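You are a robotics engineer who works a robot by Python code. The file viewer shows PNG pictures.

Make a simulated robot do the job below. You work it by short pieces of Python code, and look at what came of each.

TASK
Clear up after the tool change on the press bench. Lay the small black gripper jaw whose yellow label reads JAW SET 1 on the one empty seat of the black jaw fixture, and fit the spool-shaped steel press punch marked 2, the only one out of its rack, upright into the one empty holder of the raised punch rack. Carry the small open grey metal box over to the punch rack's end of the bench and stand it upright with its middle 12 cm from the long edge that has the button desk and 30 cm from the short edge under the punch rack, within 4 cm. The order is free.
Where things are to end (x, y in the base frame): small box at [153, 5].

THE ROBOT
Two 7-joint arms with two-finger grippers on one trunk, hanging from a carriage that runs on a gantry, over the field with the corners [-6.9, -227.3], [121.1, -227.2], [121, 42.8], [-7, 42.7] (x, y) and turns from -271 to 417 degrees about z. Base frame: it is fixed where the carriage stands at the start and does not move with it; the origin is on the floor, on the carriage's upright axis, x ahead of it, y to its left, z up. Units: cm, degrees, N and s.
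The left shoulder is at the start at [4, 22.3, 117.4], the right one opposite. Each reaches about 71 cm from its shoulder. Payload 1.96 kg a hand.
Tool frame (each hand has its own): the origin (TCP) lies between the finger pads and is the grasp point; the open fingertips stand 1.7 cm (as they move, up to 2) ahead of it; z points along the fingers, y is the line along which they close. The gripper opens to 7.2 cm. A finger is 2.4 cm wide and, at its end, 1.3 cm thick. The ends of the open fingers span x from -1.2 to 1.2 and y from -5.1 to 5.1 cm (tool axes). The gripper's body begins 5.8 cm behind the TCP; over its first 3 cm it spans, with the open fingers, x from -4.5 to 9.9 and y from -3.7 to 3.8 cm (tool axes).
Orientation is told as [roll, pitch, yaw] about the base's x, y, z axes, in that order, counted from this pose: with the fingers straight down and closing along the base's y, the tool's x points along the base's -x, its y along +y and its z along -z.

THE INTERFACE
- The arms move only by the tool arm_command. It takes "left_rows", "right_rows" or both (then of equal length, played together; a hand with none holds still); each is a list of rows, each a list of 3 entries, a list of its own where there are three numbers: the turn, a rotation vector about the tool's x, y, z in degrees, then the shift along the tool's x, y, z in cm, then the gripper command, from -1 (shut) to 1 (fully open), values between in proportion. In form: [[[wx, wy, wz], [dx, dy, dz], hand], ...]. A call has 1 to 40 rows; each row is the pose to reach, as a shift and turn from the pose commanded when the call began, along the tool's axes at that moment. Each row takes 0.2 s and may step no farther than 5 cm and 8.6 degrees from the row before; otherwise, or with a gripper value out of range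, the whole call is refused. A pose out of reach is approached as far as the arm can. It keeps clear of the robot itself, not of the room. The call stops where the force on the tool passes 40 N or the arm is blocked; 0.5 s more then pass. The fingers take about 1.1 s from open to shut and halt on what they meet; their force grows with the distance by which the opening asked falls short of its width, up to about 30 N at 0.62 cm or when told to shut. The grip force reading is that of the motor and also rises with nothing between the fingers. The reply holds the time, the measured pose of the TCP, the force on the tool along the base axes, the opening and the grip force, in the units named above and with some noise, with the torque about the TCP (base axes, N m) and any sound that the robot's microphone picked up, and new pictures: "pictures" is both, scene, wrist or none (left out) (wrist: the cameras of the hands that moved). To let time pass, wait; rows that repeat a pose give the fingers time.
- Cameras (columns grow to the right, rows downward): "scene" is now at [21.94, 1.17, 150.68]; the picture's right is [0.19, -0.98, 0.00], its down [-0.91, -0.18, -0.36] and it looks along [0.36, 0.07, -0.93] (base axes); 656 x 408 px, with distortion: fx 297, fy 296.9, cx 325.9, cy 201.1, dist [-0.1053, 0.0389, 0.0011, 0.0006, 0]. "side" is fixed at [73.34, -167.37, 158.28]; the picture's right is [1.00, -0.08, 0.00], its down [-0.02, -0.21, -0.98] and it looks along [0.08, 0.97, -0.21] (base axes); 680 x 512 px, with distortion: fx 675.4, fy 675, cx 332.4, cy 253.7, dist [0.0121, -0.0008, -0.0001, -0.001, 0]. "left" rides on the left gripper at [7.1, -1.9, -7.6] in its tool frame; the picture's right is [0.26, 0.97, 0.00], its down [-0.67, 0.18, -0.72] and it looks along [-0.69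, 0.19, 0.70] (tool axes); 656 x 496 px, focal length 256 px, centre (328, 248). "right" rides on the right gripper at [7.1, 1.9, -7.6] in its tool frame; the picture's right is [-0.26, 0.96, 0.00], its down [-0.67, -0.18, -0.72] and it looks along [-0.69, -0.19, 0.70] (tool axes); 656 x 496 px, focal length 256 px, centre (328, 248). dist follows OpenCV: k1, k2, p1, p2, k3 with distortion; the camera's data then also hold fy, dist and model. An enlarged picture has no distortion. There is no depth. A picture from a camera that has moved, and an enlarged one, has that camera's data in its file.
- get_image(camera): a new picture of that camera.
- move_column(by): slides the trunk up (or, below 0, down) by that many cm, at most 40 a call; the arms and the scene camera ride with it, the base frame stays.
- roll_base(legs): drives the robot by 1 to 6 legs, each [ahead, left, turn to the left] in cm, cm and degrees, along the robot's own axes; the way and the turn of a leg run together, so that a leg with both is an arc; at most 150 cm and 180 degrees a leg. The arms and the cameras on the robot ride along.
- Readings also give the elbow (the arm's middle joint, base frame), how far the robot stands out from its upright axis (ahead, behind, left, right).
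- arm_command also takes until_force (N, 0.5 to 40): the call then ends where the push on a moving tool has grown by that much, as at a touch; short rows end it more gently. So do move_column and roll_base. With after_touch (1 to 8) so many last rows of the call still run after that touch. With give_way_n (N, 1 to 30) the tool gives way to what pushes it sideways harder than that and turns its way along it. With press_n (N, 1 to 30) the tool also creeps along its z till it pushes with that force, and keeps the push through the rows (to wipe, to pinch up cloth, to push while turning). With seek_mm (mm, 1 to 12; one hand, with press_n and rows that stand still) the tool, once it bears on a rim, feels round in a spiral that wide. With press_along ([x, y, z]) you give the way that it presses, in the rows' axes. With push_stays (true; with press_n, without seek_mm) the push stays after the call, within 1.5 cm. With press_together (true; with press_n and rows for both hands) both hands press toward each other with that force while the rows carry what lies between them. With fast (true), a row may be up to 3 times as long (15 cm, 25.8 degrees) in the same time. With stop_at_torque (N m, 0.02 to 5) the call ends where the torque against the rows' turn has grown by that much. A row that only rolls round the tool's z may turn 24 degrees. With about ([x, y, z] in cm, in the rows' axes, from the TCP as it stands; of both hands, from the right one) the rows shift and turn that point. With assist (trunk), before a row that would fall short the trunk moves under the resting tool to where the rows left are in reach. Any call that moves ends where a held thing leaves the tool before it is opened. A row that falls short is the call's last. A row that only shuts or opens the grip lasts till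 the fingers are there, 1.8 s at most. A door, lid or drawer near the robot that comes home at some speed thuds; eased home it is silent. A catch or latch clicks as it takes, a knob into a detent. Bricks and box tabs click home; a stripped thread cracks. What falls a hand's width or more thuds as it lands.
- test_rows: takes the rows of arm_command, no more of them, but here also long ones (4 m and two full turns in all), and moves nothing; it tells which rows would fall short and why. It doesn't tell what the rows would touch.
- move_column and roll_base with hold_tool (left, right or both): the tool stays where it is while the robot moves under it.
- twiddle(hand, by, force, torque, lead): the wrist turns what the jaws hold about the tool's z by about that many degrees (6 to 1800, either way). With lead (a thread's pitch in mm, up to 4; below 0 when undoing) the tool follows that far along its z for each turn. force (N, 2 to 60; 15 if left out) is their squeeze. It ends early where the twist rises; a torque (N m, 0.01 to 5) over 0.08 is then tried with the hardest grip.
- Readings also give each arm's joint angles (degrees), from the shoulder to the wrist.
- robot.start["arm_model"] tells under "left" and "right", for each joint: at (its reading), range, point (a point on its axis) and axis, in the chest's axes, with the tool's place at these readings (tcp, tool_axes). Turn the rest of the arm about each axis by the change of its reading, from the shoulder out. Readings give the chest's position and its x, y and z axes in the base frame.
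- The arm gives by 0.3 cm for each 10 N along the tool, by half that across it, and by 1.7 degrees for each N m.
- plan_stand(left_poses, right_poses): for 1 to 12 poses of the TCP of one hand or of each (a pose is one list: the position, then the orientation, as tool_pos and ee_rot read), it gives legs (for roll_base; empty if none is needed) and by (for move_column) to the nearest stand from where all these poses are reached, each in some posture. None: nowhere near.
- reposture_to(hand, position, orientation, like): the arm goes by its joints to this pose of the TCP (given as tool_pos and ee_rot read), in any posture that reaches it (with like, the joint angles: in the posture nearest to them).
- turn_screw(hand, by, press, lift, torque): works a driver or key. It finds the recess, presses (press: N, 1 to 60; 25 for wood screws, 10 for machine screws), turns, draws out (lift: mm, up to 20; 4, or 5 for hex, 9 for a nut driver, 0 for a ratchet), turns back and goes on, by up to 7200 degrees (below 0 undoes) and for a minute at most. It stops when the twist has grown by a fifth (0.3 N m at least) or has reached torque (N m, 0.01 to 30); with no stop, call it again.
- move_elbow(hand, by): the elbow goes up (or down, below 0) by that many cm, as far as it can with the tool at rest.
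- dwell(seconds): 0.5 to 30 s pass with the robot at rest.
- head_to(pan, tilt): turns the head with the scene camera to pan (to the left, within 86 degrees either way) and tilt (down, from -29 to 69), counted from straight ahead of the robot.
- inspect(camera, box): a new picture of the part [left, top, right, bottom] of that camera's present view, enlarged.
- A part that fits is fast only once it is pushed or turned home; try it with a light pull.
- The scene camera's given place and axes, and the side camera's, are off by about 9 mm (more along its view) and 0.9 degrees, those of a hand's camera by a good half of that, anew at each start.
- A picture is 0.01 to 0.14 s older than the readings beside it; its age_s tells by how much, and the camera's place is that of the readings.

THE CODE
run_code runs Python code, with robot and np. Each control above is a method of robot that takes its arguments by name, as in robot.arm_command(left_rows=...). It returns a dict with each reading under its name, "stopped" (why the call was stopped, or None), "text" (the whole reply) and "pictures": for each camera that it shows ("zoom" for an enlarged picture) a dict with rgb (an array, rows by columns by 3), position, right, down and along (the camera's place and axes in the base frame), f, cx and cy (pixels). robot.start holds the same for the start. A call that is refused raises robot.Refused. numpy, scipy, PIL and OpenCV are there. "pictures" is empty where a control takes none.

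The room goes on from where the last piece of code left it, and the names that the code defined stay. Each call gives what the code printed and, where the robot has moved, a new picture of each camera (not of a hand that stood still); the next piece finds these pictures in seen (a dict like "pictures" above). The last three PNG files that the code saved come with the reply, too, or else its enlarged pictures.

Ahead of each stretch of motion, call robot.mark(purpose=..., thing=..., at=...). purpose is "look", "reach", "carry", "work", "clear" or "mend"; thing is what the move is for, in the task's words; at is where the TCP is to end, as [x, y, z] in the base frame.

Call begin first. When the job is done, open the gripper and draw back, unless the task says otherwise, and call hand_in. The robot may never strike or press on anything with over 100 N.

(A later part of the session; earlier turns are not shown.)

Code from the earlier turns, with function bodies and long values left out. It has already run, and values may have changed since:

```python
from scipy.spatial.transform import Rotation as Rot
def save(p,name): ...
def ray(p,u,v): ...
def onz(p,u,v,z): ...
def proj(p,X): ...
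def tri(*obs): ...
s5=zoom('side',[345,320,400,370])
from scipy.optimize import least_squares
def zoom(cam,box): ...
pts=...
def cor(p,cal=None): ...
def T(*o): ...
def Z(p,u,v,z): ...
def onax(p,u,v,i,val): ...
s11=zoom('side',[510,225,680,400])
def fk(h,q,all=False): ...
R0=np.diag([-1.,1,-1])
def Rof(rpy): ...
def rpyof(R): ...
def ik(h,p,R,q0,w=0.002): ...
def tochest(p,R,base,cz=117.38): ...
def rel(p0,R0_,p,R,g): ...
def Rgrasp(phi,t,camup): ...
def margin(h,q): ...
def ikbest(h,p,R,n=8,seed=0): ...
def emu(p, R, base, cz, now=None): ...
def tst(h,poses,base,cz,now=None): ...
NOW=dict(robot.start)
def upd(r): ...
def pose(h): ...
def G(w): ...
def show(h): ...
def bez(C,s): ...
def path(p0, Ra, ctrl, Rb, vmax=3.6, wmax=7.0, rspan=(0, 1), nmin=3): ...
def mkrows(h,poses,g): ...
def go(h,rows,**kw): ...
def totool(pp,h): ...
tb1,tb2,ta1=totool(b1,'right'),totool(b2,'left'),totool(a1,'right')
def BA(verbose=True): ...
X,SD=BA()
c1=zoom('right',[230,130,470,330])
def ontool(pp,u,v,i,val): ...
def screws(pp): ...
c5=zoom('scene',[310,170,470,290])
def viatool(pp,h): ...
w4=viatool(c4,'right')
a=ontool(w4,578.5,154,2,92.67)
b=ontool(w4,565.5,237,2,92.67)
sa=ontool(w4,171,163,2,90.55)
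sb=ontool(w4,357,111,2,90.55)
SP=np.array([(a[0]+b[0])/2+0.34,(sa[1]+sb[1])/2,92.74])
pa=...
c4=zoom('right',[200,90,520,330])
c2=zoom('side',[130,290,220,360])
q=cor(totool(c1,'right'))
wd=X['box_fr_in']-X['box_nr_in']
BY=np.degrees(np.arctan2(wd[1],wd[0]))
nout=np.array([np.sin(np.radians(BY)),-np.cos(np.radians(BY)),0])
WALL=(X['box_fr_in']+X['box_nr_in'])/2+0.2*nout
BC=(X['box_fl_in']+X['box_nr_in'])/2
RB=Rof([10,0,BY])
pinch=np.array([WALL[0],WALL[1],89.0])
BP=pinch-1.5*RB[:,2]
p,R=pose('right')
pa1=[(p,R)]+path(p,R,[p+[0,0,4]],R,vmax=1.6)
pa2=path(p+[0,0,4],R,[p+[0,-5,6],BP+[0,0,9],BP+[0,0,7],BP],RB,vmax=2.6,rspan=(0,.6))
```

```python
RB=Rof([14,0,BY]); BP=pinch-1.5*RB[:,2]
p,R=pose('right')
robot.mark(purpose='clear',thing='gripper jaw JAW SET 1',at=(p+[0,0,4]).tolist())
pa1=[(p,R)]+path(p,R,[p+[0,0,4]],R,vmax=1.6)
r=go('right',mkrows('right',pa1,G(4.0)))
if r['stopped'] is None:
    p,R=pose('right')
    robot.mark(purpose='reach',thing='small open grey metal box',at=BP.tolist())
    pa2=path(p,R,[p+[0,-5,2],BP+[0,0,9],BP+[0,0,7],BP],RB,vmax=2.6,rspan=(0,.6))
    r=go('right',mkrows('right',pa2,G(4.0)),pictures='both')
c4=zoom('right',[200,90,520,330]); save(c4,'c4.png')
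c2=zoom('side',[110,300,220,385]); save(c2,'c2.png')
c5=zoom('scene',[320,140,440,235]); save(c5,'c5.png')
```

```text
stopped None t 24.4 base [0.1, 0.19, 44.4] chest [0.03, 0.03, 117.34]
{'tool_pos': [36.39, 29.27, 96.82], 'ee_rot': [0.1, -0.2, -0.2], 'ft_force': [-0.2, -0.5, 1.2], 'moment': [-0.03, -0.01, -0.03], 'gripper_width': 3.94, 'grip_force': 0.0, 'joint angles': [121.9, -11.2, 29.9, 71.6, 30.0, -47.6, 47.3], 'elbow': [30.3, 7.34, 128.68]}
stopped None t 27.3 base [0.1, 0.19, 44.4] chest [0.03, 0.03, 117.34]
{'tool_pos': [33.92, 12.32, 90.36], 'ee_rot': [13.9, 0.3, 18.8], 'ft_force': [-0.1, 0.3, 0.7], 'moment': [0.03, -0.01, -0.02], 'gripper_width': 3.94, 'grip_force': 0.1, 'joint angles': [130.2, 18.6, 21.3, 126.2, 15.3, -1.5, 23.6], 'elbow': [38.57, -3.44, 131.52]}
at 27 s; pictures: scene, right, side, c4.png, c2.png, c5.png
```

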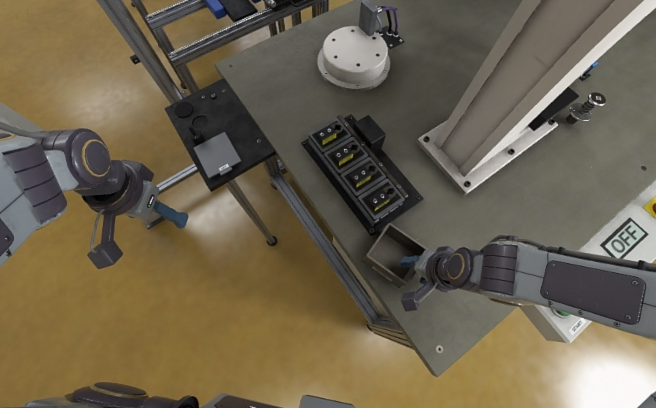

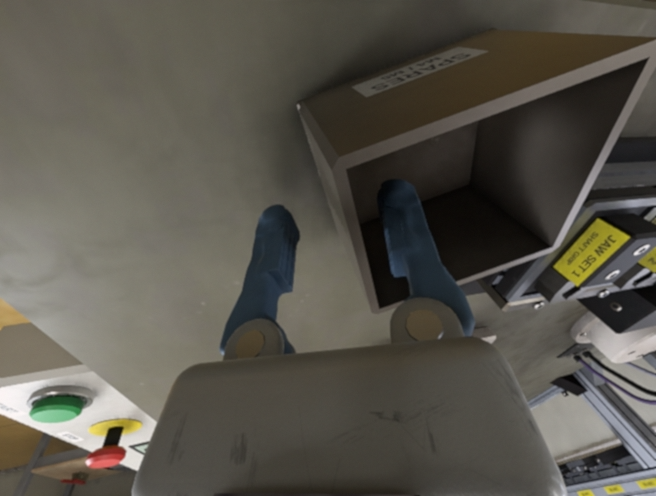

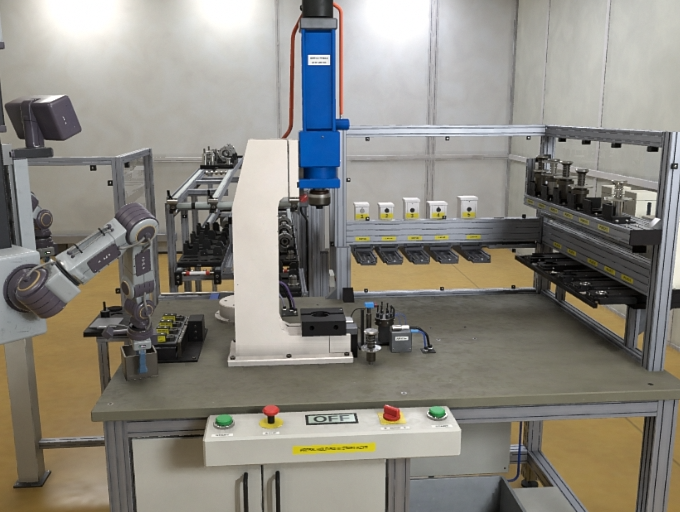

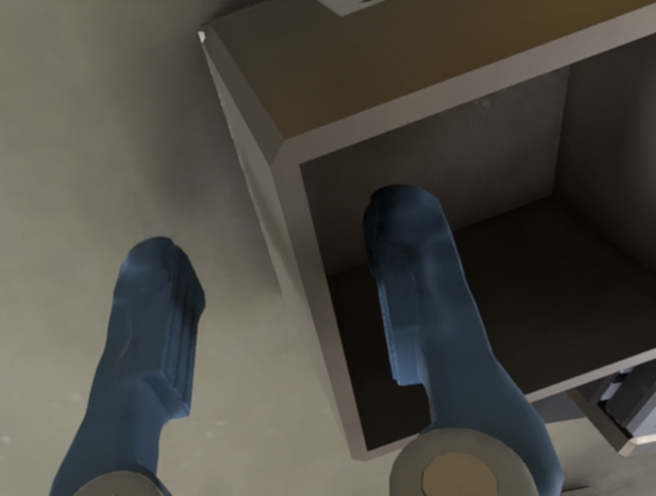

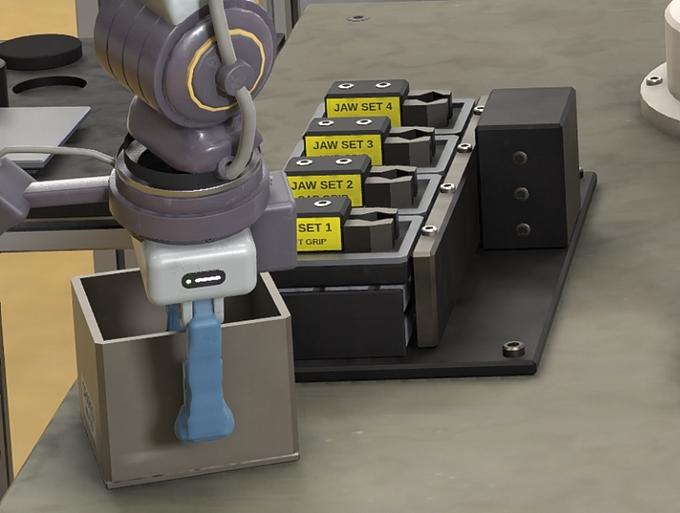

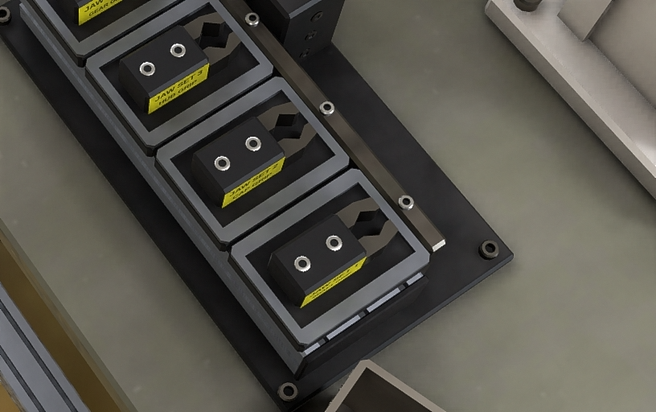

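```python
def basenow():
    A=np.array(NOW['chest axes']); c=NOW['chest position']; return np.array([c[0],c[1],np.degrees(np.arctan2(A[0][1],A[0][0]))])
def R2(a): a=np.radians(a); return np.array([[np.cos(a),-np.sin(a)],[np.sin(a),np.cos(a)]])
def Vm(a):
    t=np.radians(a)
    return np.eye(2) if abs(t)<1e-6 else np.array([[np.sin(t),-(1-np.cos(t))],[1-np.cos(t),np.sin(t)]])/t
def leg(a,b):
    th=b[2]-a[2]; v=np.linalg.solve(Vm(th),R2(-a[2])@(np.array(b[:2])-a[:2])); return [float(v[0]),float(v[1]),float(th)]
def along(a,l,s): return np.r_[np.array(a[:2])+R2(a[2])@Vm(l[2]*s)@np.array(l[:2])*s,a[2]+l[2]*s]
Bn=basenow(); Cs=np.array([102.,-42,70]); Ds=np.array([120.,-4,25.7])
l=leg(Bn,Cs); print(Bn,l)
relxy=lambda P_,b:R2(-b[2])@(np.array(P_[:2])-b[:2])
lh=relxy(NOW['left_tool_pos'],Bn); bx=relxy([153,5],Ds); print('box rel now',relxy(BC,Bn),'at D',bx)
for s_ in np.linspace(0,1,11):
    b=along(Bn,l,s_); print(b,'left hand',b[:2]+R2(b[2])@lh,'box',b[:2]+R2(b[2])@bx)
for x in (173,175,177):
    a=onax(s11,570,207,0,x); print('plug tray',a,onax(s11,425,235,1,a[1]))
PU=np.array([98.88,18.2,92.0]); HO=np.array([172.5,36.3,127.2])
def Rturn(yaw,t): return Rot.from_euler('z',yaw,degrees=True).as_matrix()@Rot.from_euler('y',90-t,degrees=True).as_matrix()@R0
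print(np.abs(Rturn(240,5)-Rgrasp(60,5,1)).max())
pl0=np.r_[Cs[:2]+R2(Cs[2])@lh,108.8]
for phi in (55,65):
    Rg=Rgrasp(phi,5,1); pre=PU-7*Rg[:,2]
    seq=[]
    for e in np.linspace(0,1,9)[1:]:
        seq.append((pl0+(pre-pl0)*e,Rturn(70+(phi+180-70)*e,90-85*e)))
    seq+=[(PU,Rg),(PU+[0,0,10],Rg)]
    Rp=Rgrasp(8,5,1)
    seq2=[(HO+[-10,-4,12],Rp),(HO+[0,0,11],Rp),(HO+[0,0,6],Rp),(HO+[-8,-1,6],Rp)]
    poses=[emu(p_,R_,Cs,117.34,NOW) for p_,R_ in seq]+[emu(p_,R_,Ds,117.34,NOW) for p_,R_ in seq2]
    try: print(phi,robot.test_rows(left_rows=mkrows('left',poses,1))['text'])
    except robot.Refused as e: print(e)
    q=np.array(NOW['left_joint angles'])
    for p_,R_ in poses:
        q,e=ik('left',*tochest(p_,R_,Bn,117.34),q); print('  ',q.round(0),round(e,2),fk('left',q,True)[2][3])
```

```text
[ 0.03  0.03 44.64] [19.847785893971356, -109.41249508382954, 25.36462668237602]
box rel now [ 35.19 -10.33] at D [33.64 -6.2 ]
[ 0.03  0.03 44.64] left hand [-0.61 43.37] box [28.32 19.25]
[ 9.27 -6.16 47.17] left hand [ 6.71 37.11] box [36.68 14.3 ]
[ 18.77 -11.93  49.71] left hand [14.3  31.18] box [45.25  9.72]
[ 28.52 -17.28  52.24] left hand [22.15 25.6 ] box [54.02  5.52]
[ 38.5  -22.19  54.78] left hand [30.23 20.36] box [62.96  1.72]
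[ 48.68 -26.65  57.32] left hand [38.54 15.49] box [72.06 -1.69]
[ 59.05 -30.66  59.85] left hand [47.06 10.99] box [81.31 -4.68]
[ 69.59 -34.21  62.39] left hand [55.76  6.88] box [90.67 -7.27]
[ 80.27 -37.28  64.93] left hand [64.64  3.15] box [100.15  -9.44]
[ 91.08 -39.88  67.46] left hand [73.68 -0.18] box [109.71 -11.19]
[102. -42.  70.] left hand [82.86 -3.11] box [119.33 -12.51]
plug tray [173.     3.78 107.92] [159.12   3.78 105.57]
plug tray [175.     7.23 106.92] [160.84   7.23 104.52]
plug tray [177.    10.68 105.91] [162.56  10.68 103.46]
3.3306690738754696e-16
55 every row is in reach
   [160.   1. -22. 115. -12. -56.   9.] 0.0 [15.5  23.64 23.51]
   [151.  14. -14. 103.  -8. -65.  29.] 0.0 [18.54 29.15 20.69]
   [144.  29.  -5.  95.  -5. -68.  48.] 0.0 [19.57 35.14 16.7 ]
   [138.  44.   3.  92.  -4. -63.  63.] 0.0 [18.67 40.22 12.23]
   [133.  57.  10.  95.  -8. -49.  75.] 0.0 [16.62 43.84  7.91]
   [123.  66.  17. 101. -17. -27.  82.] 0.0 [15.01 45.72  3.95]
   [103.  65.  25. 104. -37.  -1.  84.] 0.0 [16.46 45.32  0.31]
   [ 79.  53.  37.  98. -62.  26.  77.] 0.0 [20.45 41.95 -5.36]
   [ 78.  43.  44.  81. -51.  27.  91.] 0.0 [23.53 38.54 -6.38]
   [ 96.  54.  45. 100. -36.  29.  89.] 0.0 [21.12 42.11 -0.14]
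   [147.  36.  66.  90.  35.  10. 134.] 0.0 [17.27 35.73 18.16]
   [132.  19.  62.  53.  23.  -2. 127.] 0.0 [23.85 28.35 15.99]
   [129.  24.  61.  65.  19.   6. 127.] 0.0 [24.08 30.73 14.57]
   [140.  40.  61.  92.  25.  15. 129.] 0.0 [18.95 37.22 15.49]
65 every row is in reach
   [160.   1. -21. 115. -12. -56.  10.] 0.0 [15.41 23.71 23.55]
   [152.  14. -14. 104.  -8. -64.  32.] 0.0 [18.3  29.38 20.78]
   [145.  30.  -5.  97.  -5. -65.  51.] 0.0 [19.06 35.48 16.9 ]
   [141.  45.   2.  96.  -5. -57.  68.] 0.0 [17.88 40.56 12.64]
   [137.  58.   7. 101.  -9. -40.  79.] 0.0 [15.74 44.1   8.51]
   [127.  66.  12. 108. -19. -15.  84.] 0.0 [14.59 45.81  4.52]
   [103.  62.  23. 110. -42.  15.  83.] 0.0 [17.56 44.69  0.54]
   [ 77.  46.  36. 100. -72.  43.  70.] 0.0 [22.45 39.72 -6.47]
   [ 77.  40.  45.  84. -52.  41.  88.] 0.0 [24.21 37.52 -6.79]
   [ 93.  51.  49. 102. -37.  44.  87.] 0.0 [22.04 41.27 -0.83]
   [143.  38.  72.  89.  38.  12. 132.] 0.0 [17.97 36.06 17.37]
   [130.  19.  67.  53.  25.  -1. 123.] 0.0 [24.15 28.56 15.53]
   [127.  25.  66.  65.  21.   7. 123.] 0.0 [24.39 31.04 13.94]
   [136.  41.  67.  92.  27.  16. 127.] 0.0 [19.45 37.59 14.61]
at 27 s; pictures: scene, side
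```

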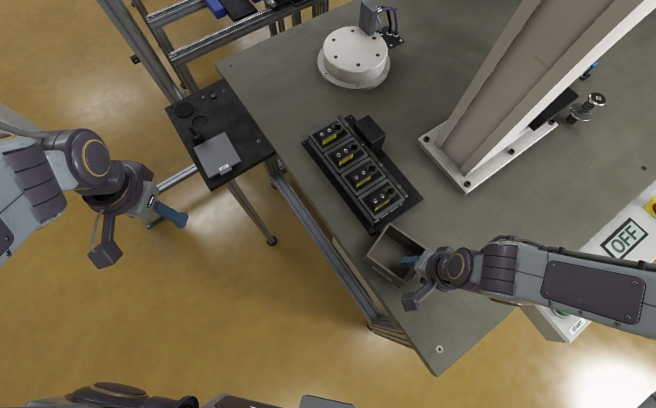

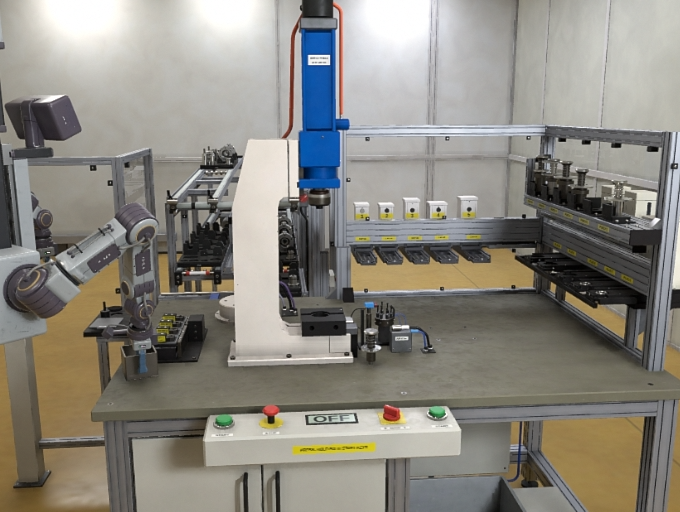

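```python
p,R=pose('right')
robot.mark(purpose='reach',thing='small open grey metal box',at=p.tolist())
r=go('right',[[[0,0,0],[0,0,0],-1.0]])
p,R=pose('right'); BG=(p.copy(),R.copy())
d0=robot.get_image(camera='right')['pictures']['right']; d0['cam']='right'; save(d0,'d0.png')
robot.mark(purpose='carry',thing='small open grey metal box',at=[153,-0.1,90.5])
pa=path(p,R,[p+[0,0,4],p+[-1.4,-0.6,8]],R,vmax=1.6)
r=go('right',mkrows('right',pa,-1),pictures='both')
c2=zoom('side',[85,280,215,385]); save(c2,'c2.png')
```

```text
stopped None t 28.4 base [0.1, 0.19, 44.4] chest [0.03, 0.05, 117.34]
{'tool_pos': [33.92, 12.35, 90.35], 'ee_rot': [13.8, 0.3, 18.8], 'ft_force': [0.0, 0.8, 0.7], 'moment': [-0.05, 0.01, 0.04], 'gripper_width': 0.46, 'grip_force': 28.8, 'joint angles': [130.2, 18.5, 21.3, 126.1, 15.3, -1.5, 23.7], 'elbow': [38.71, -3.64, 131.53], 'mean force': [-0.06, 0.2, -0.15]}
stopped None t 30.3 base [0.1, 0.19, 44.4] chest [0.02, 0.02, 117.34]
{'tool_pos': [32.75, 11.72, 98.54], 'ee_rot': [13.6, 0.2, 18.9], 'ft_force': [0.1, 0.2, -4.1], 'moment': [-0.16, -0.03, 0.01], 'gripper_width': 0.46, 'grip_force': 28.4, 'joint angles': [148.5, 21.0, 24.2, 133.3, 18.9, -13.6, 29.6], 'elbow': [34.95, -8.0, 137.0], 'mean force': [-0.06, 0.2, -0.15]}
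at 30 s; pictures: scene, right, side, d0.png, c2.png
```

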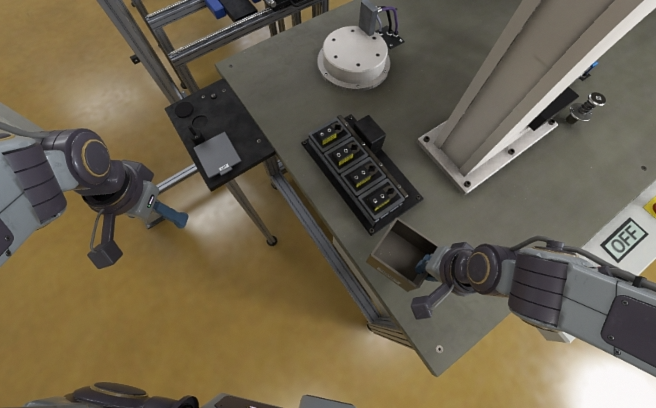

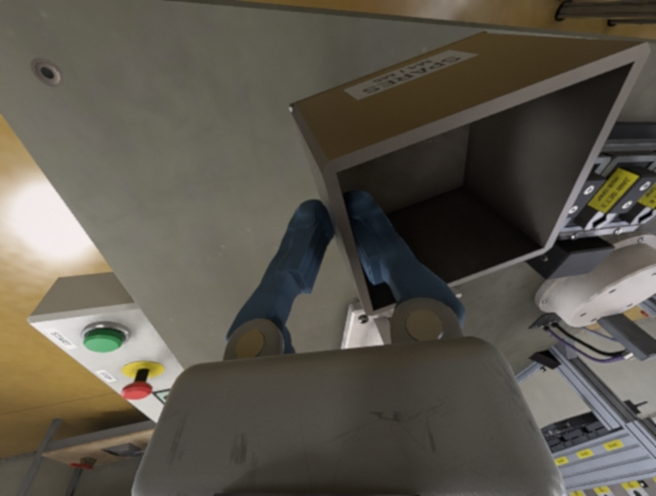

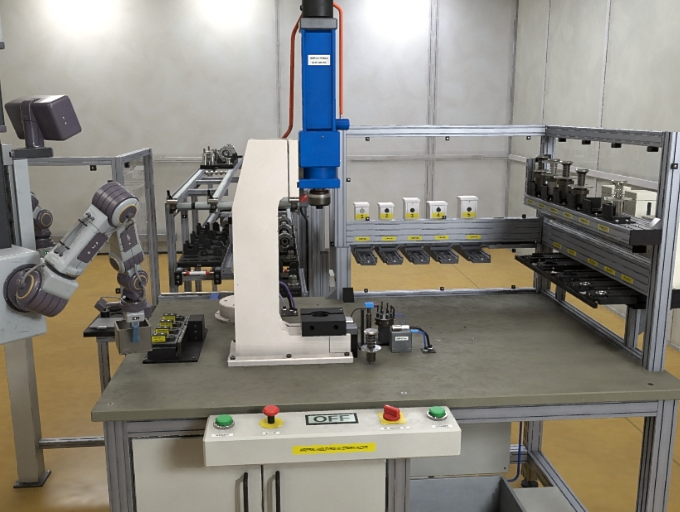

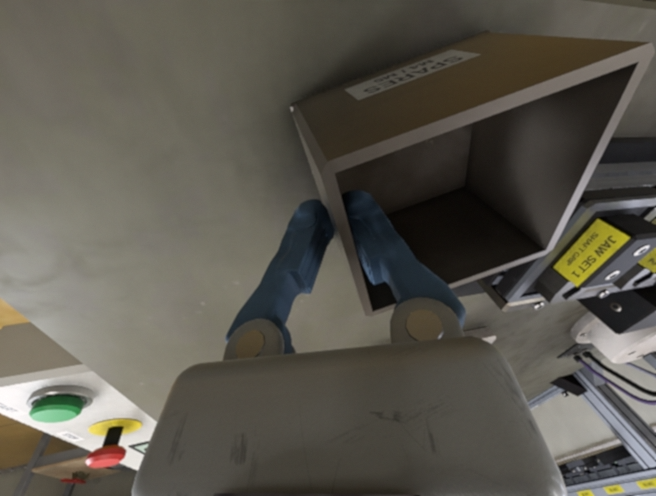

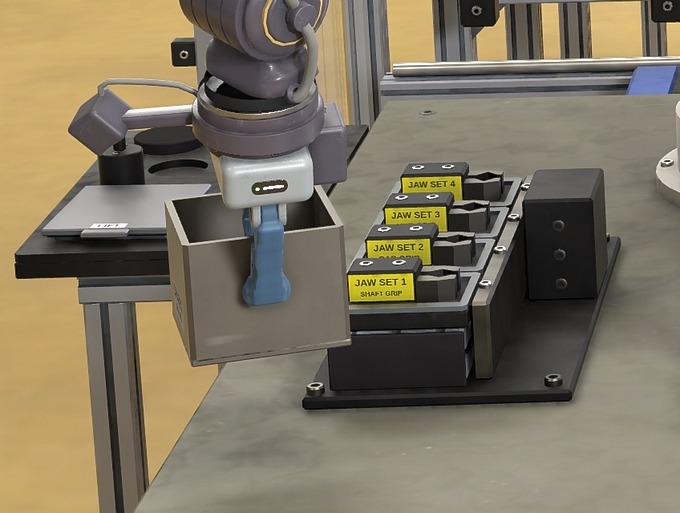

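```python
p,R=pose('right'); BOXT=BG[1].T@(np.r_[BC[:2]+0.2*nout[:2],85.0]-BG[0]); print('box bottom middle in tool',BOXT)
Bn=basenow(); bx=relxy(p+R@BOXT,Bn)
for Cs in (np.array([107.,-35,78]),):
    l=leg(Bn,Cs); print(l, 'punch rel',relxy(PU,Cs))
    for s_ in np.linspace(0,1,11):
        b=along(Bn,l,s_); print(b,'left hand',b[:2]+R2(b[2])@lh,'box',b[:2]+R2(b[2])@bx)
    l2=leg(Cs,Ds); pr_=relxy([161,33],Ds)
    for s_ in np.linspace(0,1,6):
        b=along(Cs,l2,s_); print(b,'left hand',b[:2]+R2(b[2])@pr_,'box',b[:2]+R2(b[2])@bx)
pl0=np.r_[Cs[:2]+R2(Cs[2])@lh,108.8]
for phi in (60,68):
    Rg=Rgrasp(phi,4,1); pre=PU-7*Rg[:,2]
    seq=[(pl0+(pre-pl0)*e,Rturn(78+(phi+180-78)*e,90-86*e)) for e in np.linspace(0,1,9)[1:]]
    seq+=[(PU,Rg),(PU+[0,0,10],Rg)]
    poses=[emu(p_,R_,Cs,117.34,NOW) for p_,R_ in seq]+[emu(p_,R_,Ds,117.34,NOW) for p_,R_ in seq2]
    print(phi,robot.test_rows(left_rows=mkrows('left',poses,1))['text'])
    q=np.array(NOW['left_joint angles'])
    for p_,R_ in poses[:10]:
        q,e=ik('left',*tochest(p_,R_,Bn,117.34),q); print('  ',q.round(0),round(e,2),fk('left',q,True)[2][3])
```

```text
box bottom middle in tool [-0.15  3.68  6.41]
[20.916778245610182, -112.24004261210715, 33.36462668237602] punch rel [50.35 19.  ]
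[ 0.02  0.02 44.64] left hand [-0.62 43.36] box [31.23 16.57]
[ 9.58 -6.22 47.97] left hand [ 6.42 37.01] box [39.77 12.12]
[ 19.48 -11.89  51.31] left hand [13.81 31.08] box [48.56  8.17]
[ 29.7  -16.98  54.64] left hand [21.54 25.59] box [57.56  4.74]
[ 40.2  -21.47  57.98] left hand [29.57 20.56] box [66.75  1.84]
[ 50.94 -25.33  61.32] left hand [37.89 16.  ] box [76.09 -0.52]
[ 61.89 -28.57  64.65] left hand [46.45 11.94] box [85.55 -2.33]
[ 73.01 -31.16  67.99] left hand [55.24  8.38] box [95.1  -3.59]
[ 84.26 -33.1   71.33] left hand [64.22  5.34] box [104.71  -4.29]
[ 95.6  -34.38  74.66] left hand [73.36  2.82] box [114.34  -4.43]
[107. -35.  78.] left hand [82.63  0.85] box [123.96  -4.01]
[107. -35.  78.] left hand [102.8   20.07] box [123.96  -4.01]
[107.22 -28.05  67.54] left hand [113.09  26.86] box [129.53  -0.66]
[108.7  -21.26  57.08] left hand [124.44  31.68] box [135.61   1.63]
[111.39 -14.85  46.62] left hand [136.48  34.35] box [142.01   2.78]
[115.2   -9.03  36.16] left hand [148.8  34.8] box [148.51   2.74]
[120.   -4.   25.7] left hand [161.  33.] box [154.89   1.53]
60 every row is in reach
   [161.  -0. -21. 117. -12. -55.   9.] 0.0 [15.09 23.22 23.73]
   [153.  12. -15. 108.  -9. -63.  30.] 0.0 [17.91 28.5  21.32]
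   [147.  27.  -7. 102.  -7. -65.  49.] 0.0 [18.82 34.53 17.8 ]
   [143.  42.  -1. 101.  -8. -58.  64.] 0.0 [17.85 39.82 13.68]
   [139.  56.   2. 105. -11. -43.  75.] 0.0 [15.78 43.7   9.42]
   [130.  66.   7. 112. -20. -22.  78.] 0.0 [14.12 45.93  4.97]
   [105.  65.  18. 115. -43.   4.  75.] 0.0 [16.24 45.44  0.56]
   [ 75.  50.  34. 109. -75.  27.  62.] 0.0 [20.62 41.32 -6.92]
   [ 76.  42.  41.  94. -62.  31.  76.] 0.0 [23.34 38.5  -7.04]
   [ 95.  54.  42. 113. -47.  35.  77.] 0.0 [21.05 42.17 -0.67]
68 every row is in reach
   [161.   0. -21. 117. -12. -55.  10.] 0.0 [15.01 23.28 23.76]
   [153.  13. -14. 108.  -9. -62.  32.] 0.0 [17.71 28.69 21.39]
   [148.  28.  -7. 103.  -7. -63.  52.] 0.0 [18.42 34.8  17.95]
   [145.  43.  -2. 104.  -8. -54.  67.] 0.0 [17.25 40.05 13.97]
   [142.  56.  -0. 110. -12. -37.  77.] 0.0 [15.15 43.85  9.84]
   [132.  66.   4. 117. -21. -12.  79.] 0.0 [13.86 45.99  5.21]
   [102.  62.  18. 120. -49.  15.  73.] 0.0 [17.41 44.79  0.19]
   [ 68.  46.  41. 110. -84.  37.  51.] 0.0 [21.28 39.63 -9.32]
   [ 71.  41.  47.  95. -65.  40.  69.] 0.0 [23.26 37.8  -8.66]
   [ 87.  52.  51. 115. -51.  46.  68.] 0.0 [21.6  41.5  -2.73]
at 30 s; pictures: scene, side
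```

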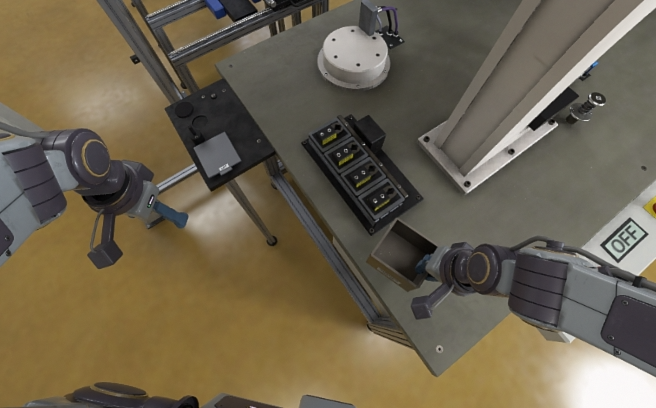

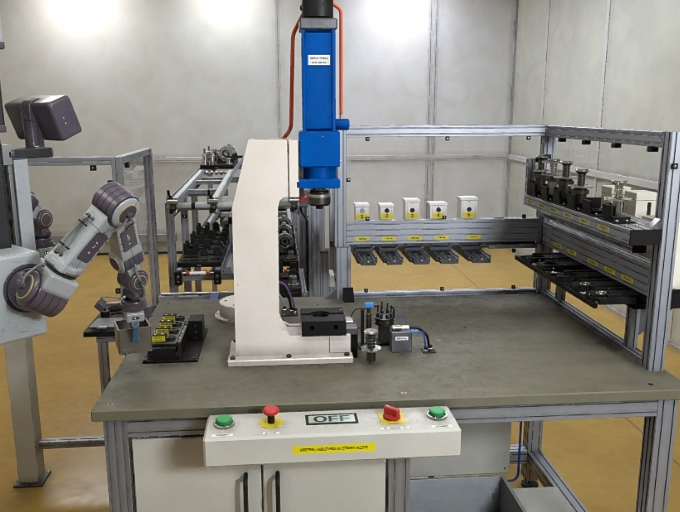

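```python
Cs=np.array([107.,-37,78]); l=leg(basenow(),Cs)
p,R=pose('right'); e=Cs[:2]+R2(Cs[2])@relxy(p,basenow())
robot.mark(purpose='carry',thing='small open grey metal box',at=[float(e[0]),float(e[1]),float(p[2])])
r=upd(robot.roll_base(legs=[l])); show('right'); show('left'); print(basenow())
sc=r['pictures']['scene']; u,v=proj(cor(sc),[98.88,18.2,90.5]); print(u,v)
e1=zoom('scene',[u-55,v-35,u+55,v+35]); save(e1,'e1.png')
for k in ('punch_top','punch_s1','punch_s2','press3'): print(k,proj(cor(e1),X[k]))
```

```text
stopped None t 36.2 base [107.26, -37.98, 77.0] chest [106.9, -38.28, 117.28]
{'tool_pos': [128.2, -10.88, 98.37], 'ee_rot': [14.0, 0.1, 51.3], 'ft_force': [-0.6, -0.2, -3.3], 'moment': [-0.14, -0.16, 0.02], 'gripper_width': 0.46, 'grip_force': 28.0, 'joint angles': [148.6, 21.3, 24.0, 133.6, 18.7, -13.2, 29.3], 'elbow': [141.04, -26.64, 136.87], 'mean force': [-0.06, 0.2, -0.15]}
stopped None t 36.2 base [107.26, -37.98, 77.0] chest [106.9, -38.28, 117.28]
{'tool_pos': [83.19, -1.97, 108.81], 'ee_rot': [0.1, 0.1, 77.1], 'ft_force': [0.5, -0.1, -0.2], 'moment': [-0.05, 0.03, -0.01], 'gripper_width': 7.21, 'grip_force': 0.0, 'joint angles': [169.5, -6.9, -28.0, 126.5, -15.9, -46.2, -15.2], 'elbow': [89.34, -22.76, 142.29], 'mean force': [0.11, 0.08, 0.17]}
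[106.9  -38.28  77.07]
274.8648290536621 154.0104127331343
punch_top [312.19 144.49]
punch_s1 [294.29 176.89]
punch_s2 [373.96 248.5 ]
press3 [184.35 193.98]
at 36 s; pictures: scene, right, left, side, e1.png
```

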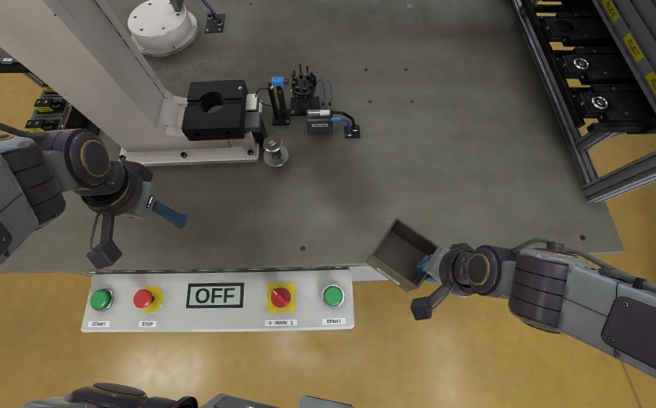

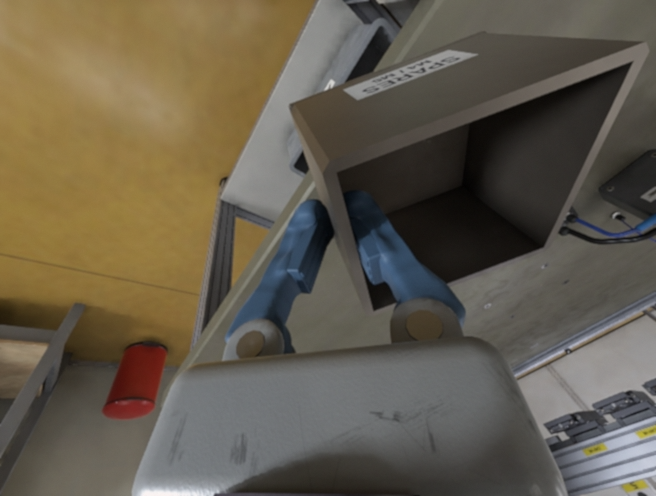

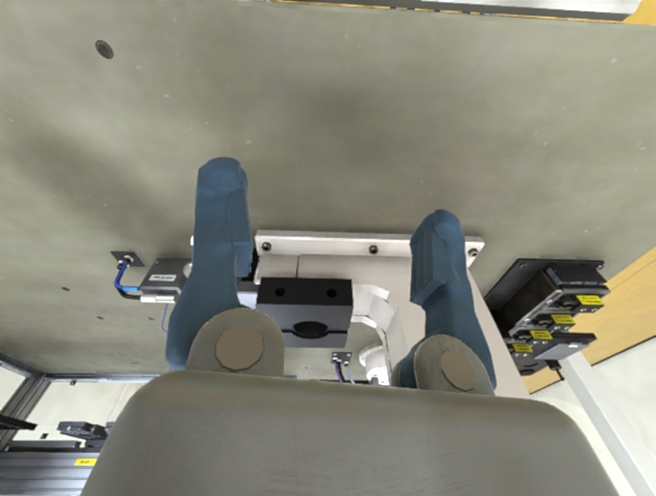

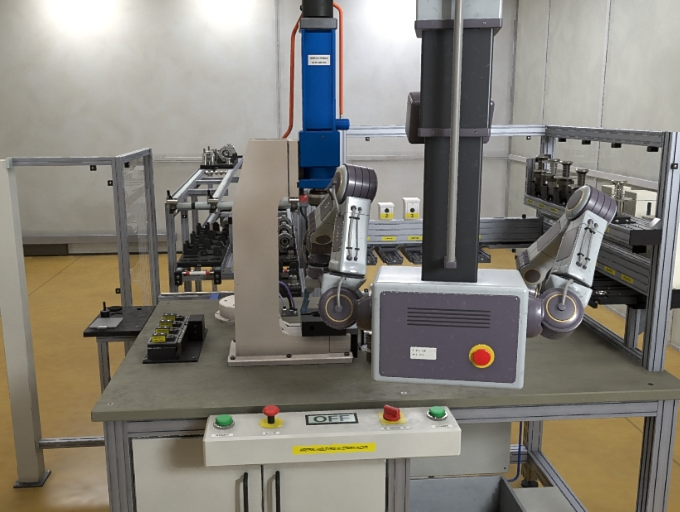

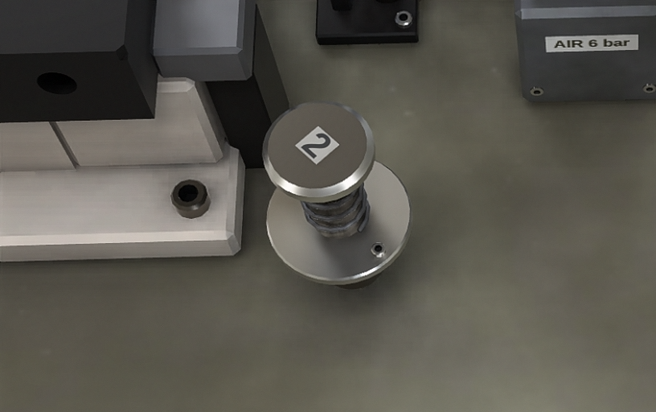

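```python
e2=zoom('left',[240,200,500,290]); save(e2,'e2.png')
e3=zoom('left',[70,25,140,75]); save(e3,'e3.png')
e4=zoom('scene',[110,130,330,265]); save(e4,'e4.png')
for k in ('press1','press2','press3'): print(k,proj(cor(e2),X[k]),proj(cor(e4),X[k]))
print(proj(cor(e3),X['bench_screw2']),proj(cor(e4),X['bench_screw2']))
print('bench corner',Z(sc,624,251,85),'post',Z(sc,587,203,85),Z(sc,606,201,85))
```

```text
press1 [595.9 270.6] [35.8 86.2]
press2 [340.55 262.99] [227.89  80.99]
press3 [ 68.95 254.8 ] [426.15  75.74]
[337.55 247.74] [576.17 351.89]
bench corner [182.01  -7.    85.  ] post [177.12   5.51  85.  ] [182.54   5.9   85.  ]
at 36 s; pictures: e2.png, e3.png, e4.png
```

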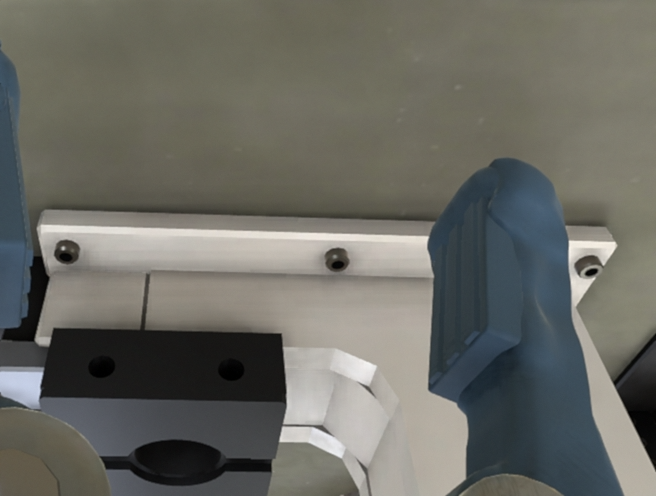

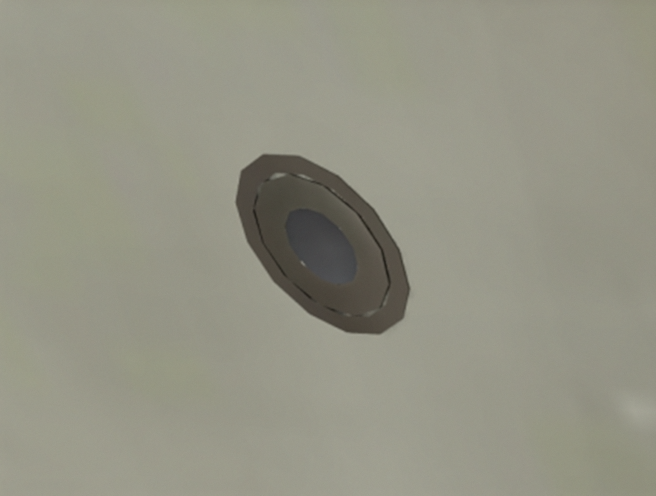

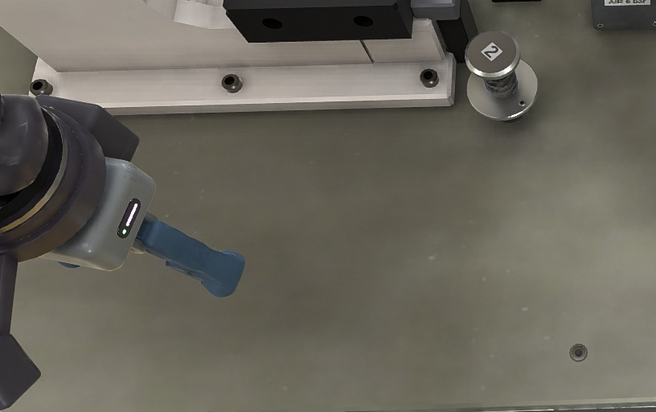

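```python
pts['punch_top'].append((e1,317.5,145)); pts['punch_s2'].append((e1,377.5,248)); pts['press3']+= [(e1,188,193),(e2,66,256)]
pts['press2']+=[(e2,337,264),(e4,230.5,81)]; pts['press1']+=[(e2,591,271.5),(e4,39.5,86.5)]
pts['bench_screw2']+=[(e3,322,245),(e4,578.5,352.5)]
pts['rail1'].append((c5,406,202)); pts['rail2'].append((c5,327,107)); pts['plate_far'].append((c5,489,248)); pts['plate_near'].append((c5,287,391))
pts['j2_front'].append((c5,253,143)); pts['j2_rear'].append((c5,222,163))
X,SD=BA(False)
for k in ('punch_top','punch_s1','punch_s2','bench_screw2','press3'): print(k,X[k],SD[k])
py=X['punch_top'][1]
for nm,uv,dy in (('head rim bottom front',(325,150),-2.14),('cone bottom left',(285,157),0),('neck base front',(325,294),-1.15),('flange bottom front',(325,335),-3),('body bottom front',(324,431),-1.38),('tip bottom front',(323,459),-0.8)):
    print(nm,onax(s5,*uv,1,py+dy))
PU=np.r_[X['punch_top'][:2],92.0]
phi=60; tg=3; Rg=Rgrasp(phi,tg,1); pre=PU-6*Rg[:,2]
p0,Ra=pose('left'); y0=NOW['left_ee_rot'][2]
n=30; u=np.arange(1,n+1)/n; e=0.35*u+0.65*(3*u**2-2*u**3)
Pp=bez([p0,p0+[3,1,-6],pre-6*Rg[:,2]+[0,0,3],pre],e)
reach=[(Pp[i],Rturn(y0+(phi+180-y0)*e[i],90-(90-tg)*e[i])) for i in range(n)]
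print('max step',max(np.degrees(Rot.from_matrix(reach[i][1].T@reach[i+1][1]).magnitude()) for i in range(n-1)))
for p_,R_ in reach[::4]+reach[-1:]: print(p_,'wrist',p_-17.3*R_[:,2],'cam',p_+R_@[9,-2,-8.7])
print(robot.test_rows(left_rows=mkrows('left',reach+[(PU,Rg),(PU+[0,0,10],Rg)],G(5.4)))['text'])
```

```text
scene [-1.11  0.19 -1.17 -0.42  0.17 -0.03] [0.17 0.15 0.15 0.11 0.12 0.06]
side [-0.02  0.22 -1.26  0.   -0.16  0.22] [0.3  0.3  0.25 0.09 0.08 0.07]
left [-0.22  0.13  0.91 -0.41  0.14 -0.19] [0.05 0.08 0.1  0.15 0.12 0.09]
right [-0.44  0.16 -0.46 -0.04  0.04 -0.48] [0.03 0.08 0.12 0.12 0.09 0.1 ]
cost 27.065053228809905 144
punch_top [99.01 18.27 95.34] [0.09 0.07 0.12]
punch_s1 [97.32 20.01 90.16] [0.09 0.08 0.12]
punch_s2 [100.68  16.56  90.16] [0.09 0.07 0.12]
bench_screw2 [104.88  -3.3   84.95] [0.1  0.07 0.11]
press3 [92.12 20.85 87.65] [0.08 0.07 0.11]
head rim bottom front [98.71 16.13 94.71]
cone bottom left [97.86 18.27 93.8 ]
neck base front [98.88 17.12 90.07]
flange bottom front [98.63 15.27 89.53]
body bottom front [98.85 16.89 86.03]
tip bottom front [98.91 17.47 84.96]
max step 8.146467712530542
[ 83.32  -1.92 108.56] wrist [ 83.38  -1.57 125.86] cam [ 83.65 -10.96 117.45]
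[ 84.27  -1.4  106.86] wrist [ 84.05   1.38 123.93] cam [ 86.84  -8.7  116.89]
[ 85.98   0.02 104.25] wrist [ 83.11   5.62 120.37] cam [ 90.13  -3.72 115.63]
[ 88.31   2.46 101.14] wrist [ 80.09   8.39 115.17] cam [ 91.27   2.8  113.47]
[90.89  5.6  98.03] wrist [ 77.52   7.27 108.88] cam [ 90.02   7.73 110.49]
[93.23  8.77 95.38] wrist [ 78.42   3.37 102.51] cam [ 88.58   9.2  107.16]
[94.93 11.31 93.5 ] wrist [82.5  -0.14 97.17] cam [ 88.73   8.32 104.14]
[95.89 12.86 92.45] wrist [86.68 -1.73 93.72] cam [ 89.92   7.15 102.07]
[96.01 13.08 92.31] wrist [87.37 -1.88 93.22] cam [ 90.17   6.96 101.76]
every row is in reach
at 36 s; pictures: scene, side
```

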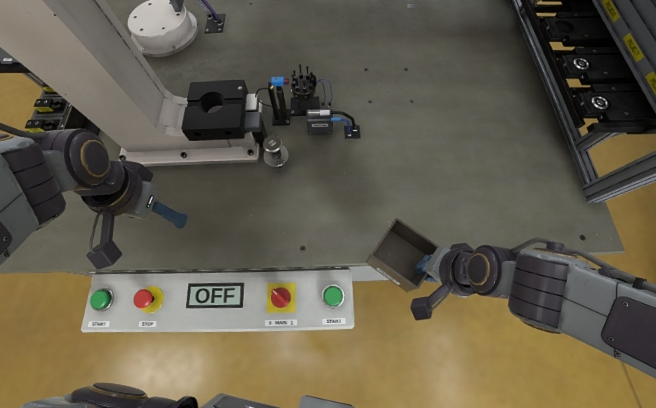

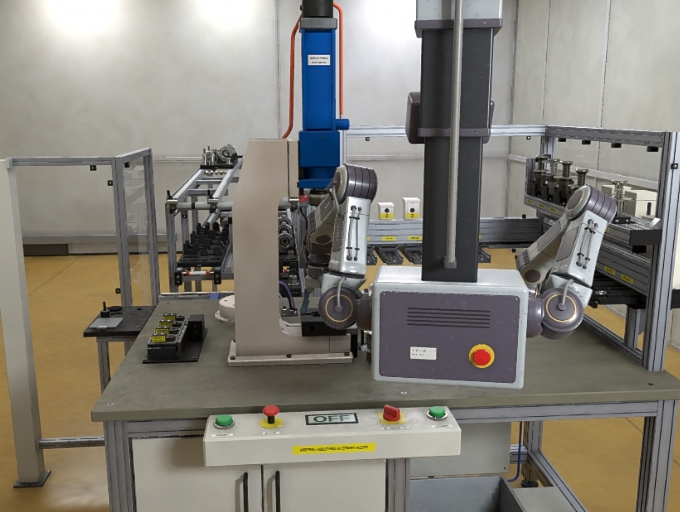

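```python
robot.mark(purpose='reach',thing='press punch marked 2',at=PU.tolist())
r=go('left',mkrows('left',reach,G(5.4)),pictures='both')
L1=r['pictures']['left']; S1=r['pictures']['scene']
u,v=proj(cor(L1),[PU[0],PU[1],91.5]); f1=zoom('left',[u-130,v-100,u+130,v+100]); save(f1,'f1.png')
u,v=proj(cor(S1),PU-3*Rg[:,2]); f2=zoom('scene',[u-60,v-38,u+60,v+38]); save(f2,'f2.png')
for k in ('punch_top','punch_s1','punch_s2','press3'): print(k,proj(cor(f1),X[k]),proj(cor(f2),X[k]))
p,R=pose('left'); print('cam in tool',R.T@(f1['position']-p))
```

```text
stopped None t 42.7 base [107.29, -37.99, 77.0] chest [106.92, -38.35, 117.32]
{'tool_pos': [95.97, 12.91, 92.32], 'ee_rot': [0.9, 86.9, -119.3], 'ft_force': [-0.5, 0.2, -0.5], 'moment': [-0.04, 0.02, 0.01], 'gripper_width': 5.39, 'grip_force': 0.1, 'joint angles': [74.8, 49.6, 39.1, 99.7, -67.2, 26.5, 71.1], 'elbow': [71.97, -8.55, 110.59], 'mean force': [0.11, 0.08, 0.17]}
punch_top [385.09  64.31] [358.09 116.17]
punch_s1 [219.54 257.05] [341.1  145.88]
punch_s2 [404.94 333.92] [414.32 211.78]
press3 [-14.14 341.84] [239.81 161.33]
cam in tool [ 7.13 -1.96 -7.5 ]
at 43 s; pictures: scene, left, side, f1.png, f2.png
```

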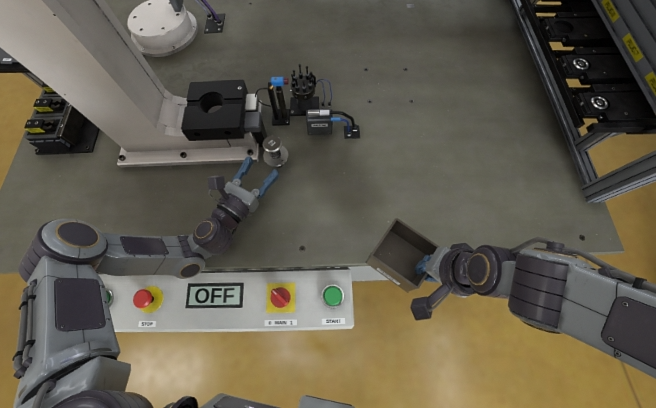

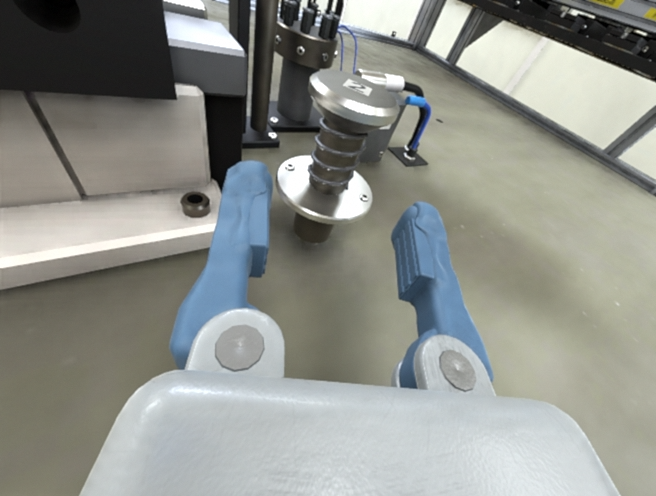

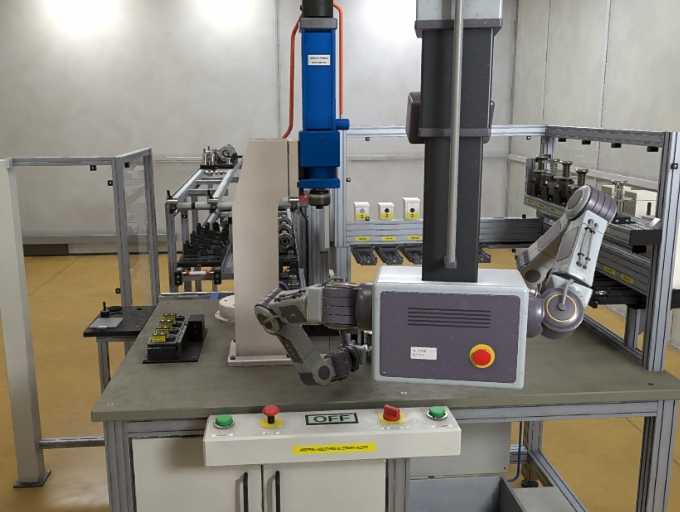

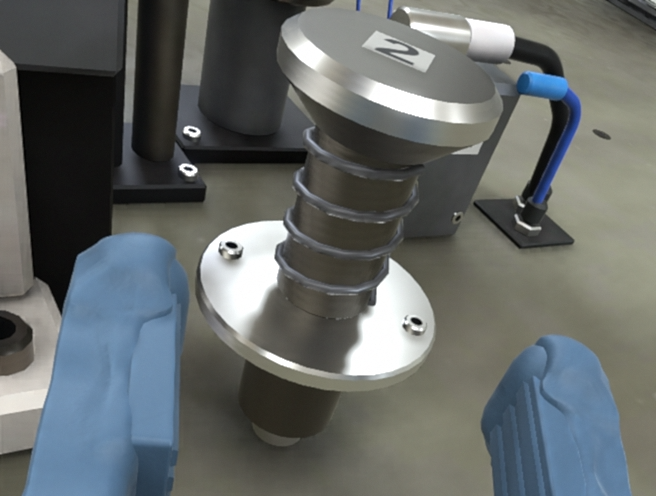

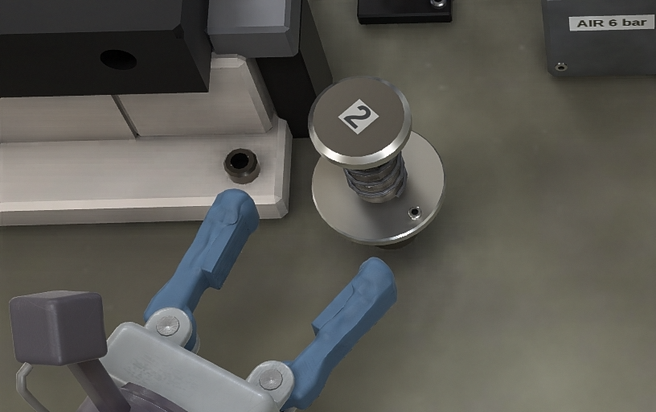

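```python
p,R=pose('left')
w1=viatool(f1,'left')
tp=ontool(w1,398,51,2,95.34); a=ontool(w1,231,247,2,90.16); b=ontool(w1,415,322,2,90.16)
print('hand cam, assumed z:',tp,a,b,(a+b)/2,np.linalg.norm(a-b),np.linalg.norm(X['punch_s1']-X['punch_s2']))
# rigid shift of the known punch that fits the hand picture
def fit(d): return np.concatenate([proj(w1,X[k]+d)-uv for k,uv in (('punch_top',(398,51)),('punch_s1',(231,247)),('punch_s2',(415,322)))])
o=least_squares(fit,np.zeros(3)); print('shift by hand cam',o.x,o.fun)
print('neck in tool by hand cam',R.T@(PU+o.x-p),' by map',R.T@(PU-p))
for sg,uv in ((-1,(168,325)),(1,(271,378))):
    Y=p+R@[1.03,sg*2.45,-4.93]; print('pivot',Y,'seen',Z(f2,*uv,Y[2]))
print('top seen',Z(f2,358,116.5,95.34))
t,Rt=fk('left',NOW['left_joint angles']); Rb=np.array(NOW['chest axes']).T; print('fk',Rb@t+NOW['chest position'],p)
print('tips',Z(f2,240,192,92.3),Z(f2,385,261,92.3))
```

```text
hand cam, assumed z: [99.39 18.67 95.34] [97.56 20.24 90.16] [100.97  16.81  90.16] [99.27 18.53 90.16] 4.839519991796551 4.817728113073613
shift by hand cam [0.19 0.16 0.08] [ 0.41  0.36 -0.36 -0.94 -0.18  0.46]
neck in tool by hand cam [0.1  0.01 6.4 ]  by map [ 0.01 -0.07  6.17]
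pivot [91.4   9.94 93.61] seen [91.3   9.78 93.61]
pivot [95.64  7.47 93.62] seen [95.6   7.31 93.62]
top seen [99.   18.25 95.34]
fk [95.84 12.98 92.29] [95.97 12.91 92.32]
tips [93.49 16.57 92.3 ] [99.8  13.07 92.3 ]
at 43 s; pictures: none, as the robot has not moved
```

```python
f3=zoom('side',[270,320,390,410]); save(f3,'f3.png')
wr=p-17.3*R[:,2]; print(wr,proj(cor(f3),wr),proj(cor(f3),[wr[0],wr[1],85]))
```

```text
[87.28 -2.02 93.26] [379.72 248.99] [380.22 415.86]
at 43 s; pictures: f3.png
```

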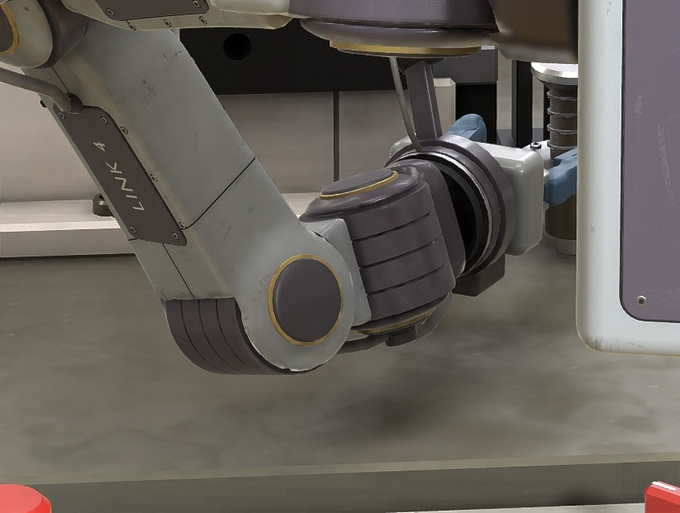

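```python
p,R=pose('left')
Rg=Rgrasp(phi,0,1)
neck=p+R@[0.05,-0.03,6.37]; PG=neck+0.2*Rg[:,2]; print(neck,PG)
robot.mark(purpose='reach',thing='press punch marked 2',at=PG.tolist())
pa=path(p,R,[PG-4*Rg[:,2],PG-2*Rg[:,2],PG],Rg,vmax=1.2,rspan=(0,.6))
r=go('left',mkrows('left',pa,[G(5.4)]*(len(pa)-3)+[G(4.2)]*3),pictures='both')
f1=zoom('left',[170,100,510,360]); save(f1,'f1.png')
u,v=proj(cor(S1),PU-1*Rg[:,2]); f2=zoom('scene',[u-45,v-28,u+45,v+28]); save(f2,'f2.png')
f3=zoom('side',[335,322,395,372]); save(f3,'f3.png')
p,R=pose('left'); w1=viatool(f1,'left')
for k in ('punch_top','punch_s1','punch_s2'): print(k,proj(w1,X[k]-PU+p-0.2*R[:,2]))
```

```text
[99.15 18.42 92.03] [99.25 18.6  92.03]
stopped None t 44.7 base [107.29, -37.98, 77.0] chest [106.92, -38.34, 117.32]
{'tool_pos': [99.18, 18.72, 92.08], 'ee_rot': [-157.4, 89.7, 82.7], 'ft_force': [0.0, -0.1, 0.0], 'moment': [0.01, 0.02, -0.01], 'gripper_width': 4.21, 'grip_force': 0.1, 'joint angles': [72.2, 39.4, 45.2, 81.1, -60.7, 27.1, 82.8], 'elbow': [75.98, -6.85, 108.85], 'mean force': [0.11, 0.08, 0.17]}
punch_top [390.6  105.75]
punch_s1 [198.03 281.67]
punch_s2 [400.95 363.26]
at 45 s; pictures: scene, left, side, f1.png, f2.png, f3.png
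```

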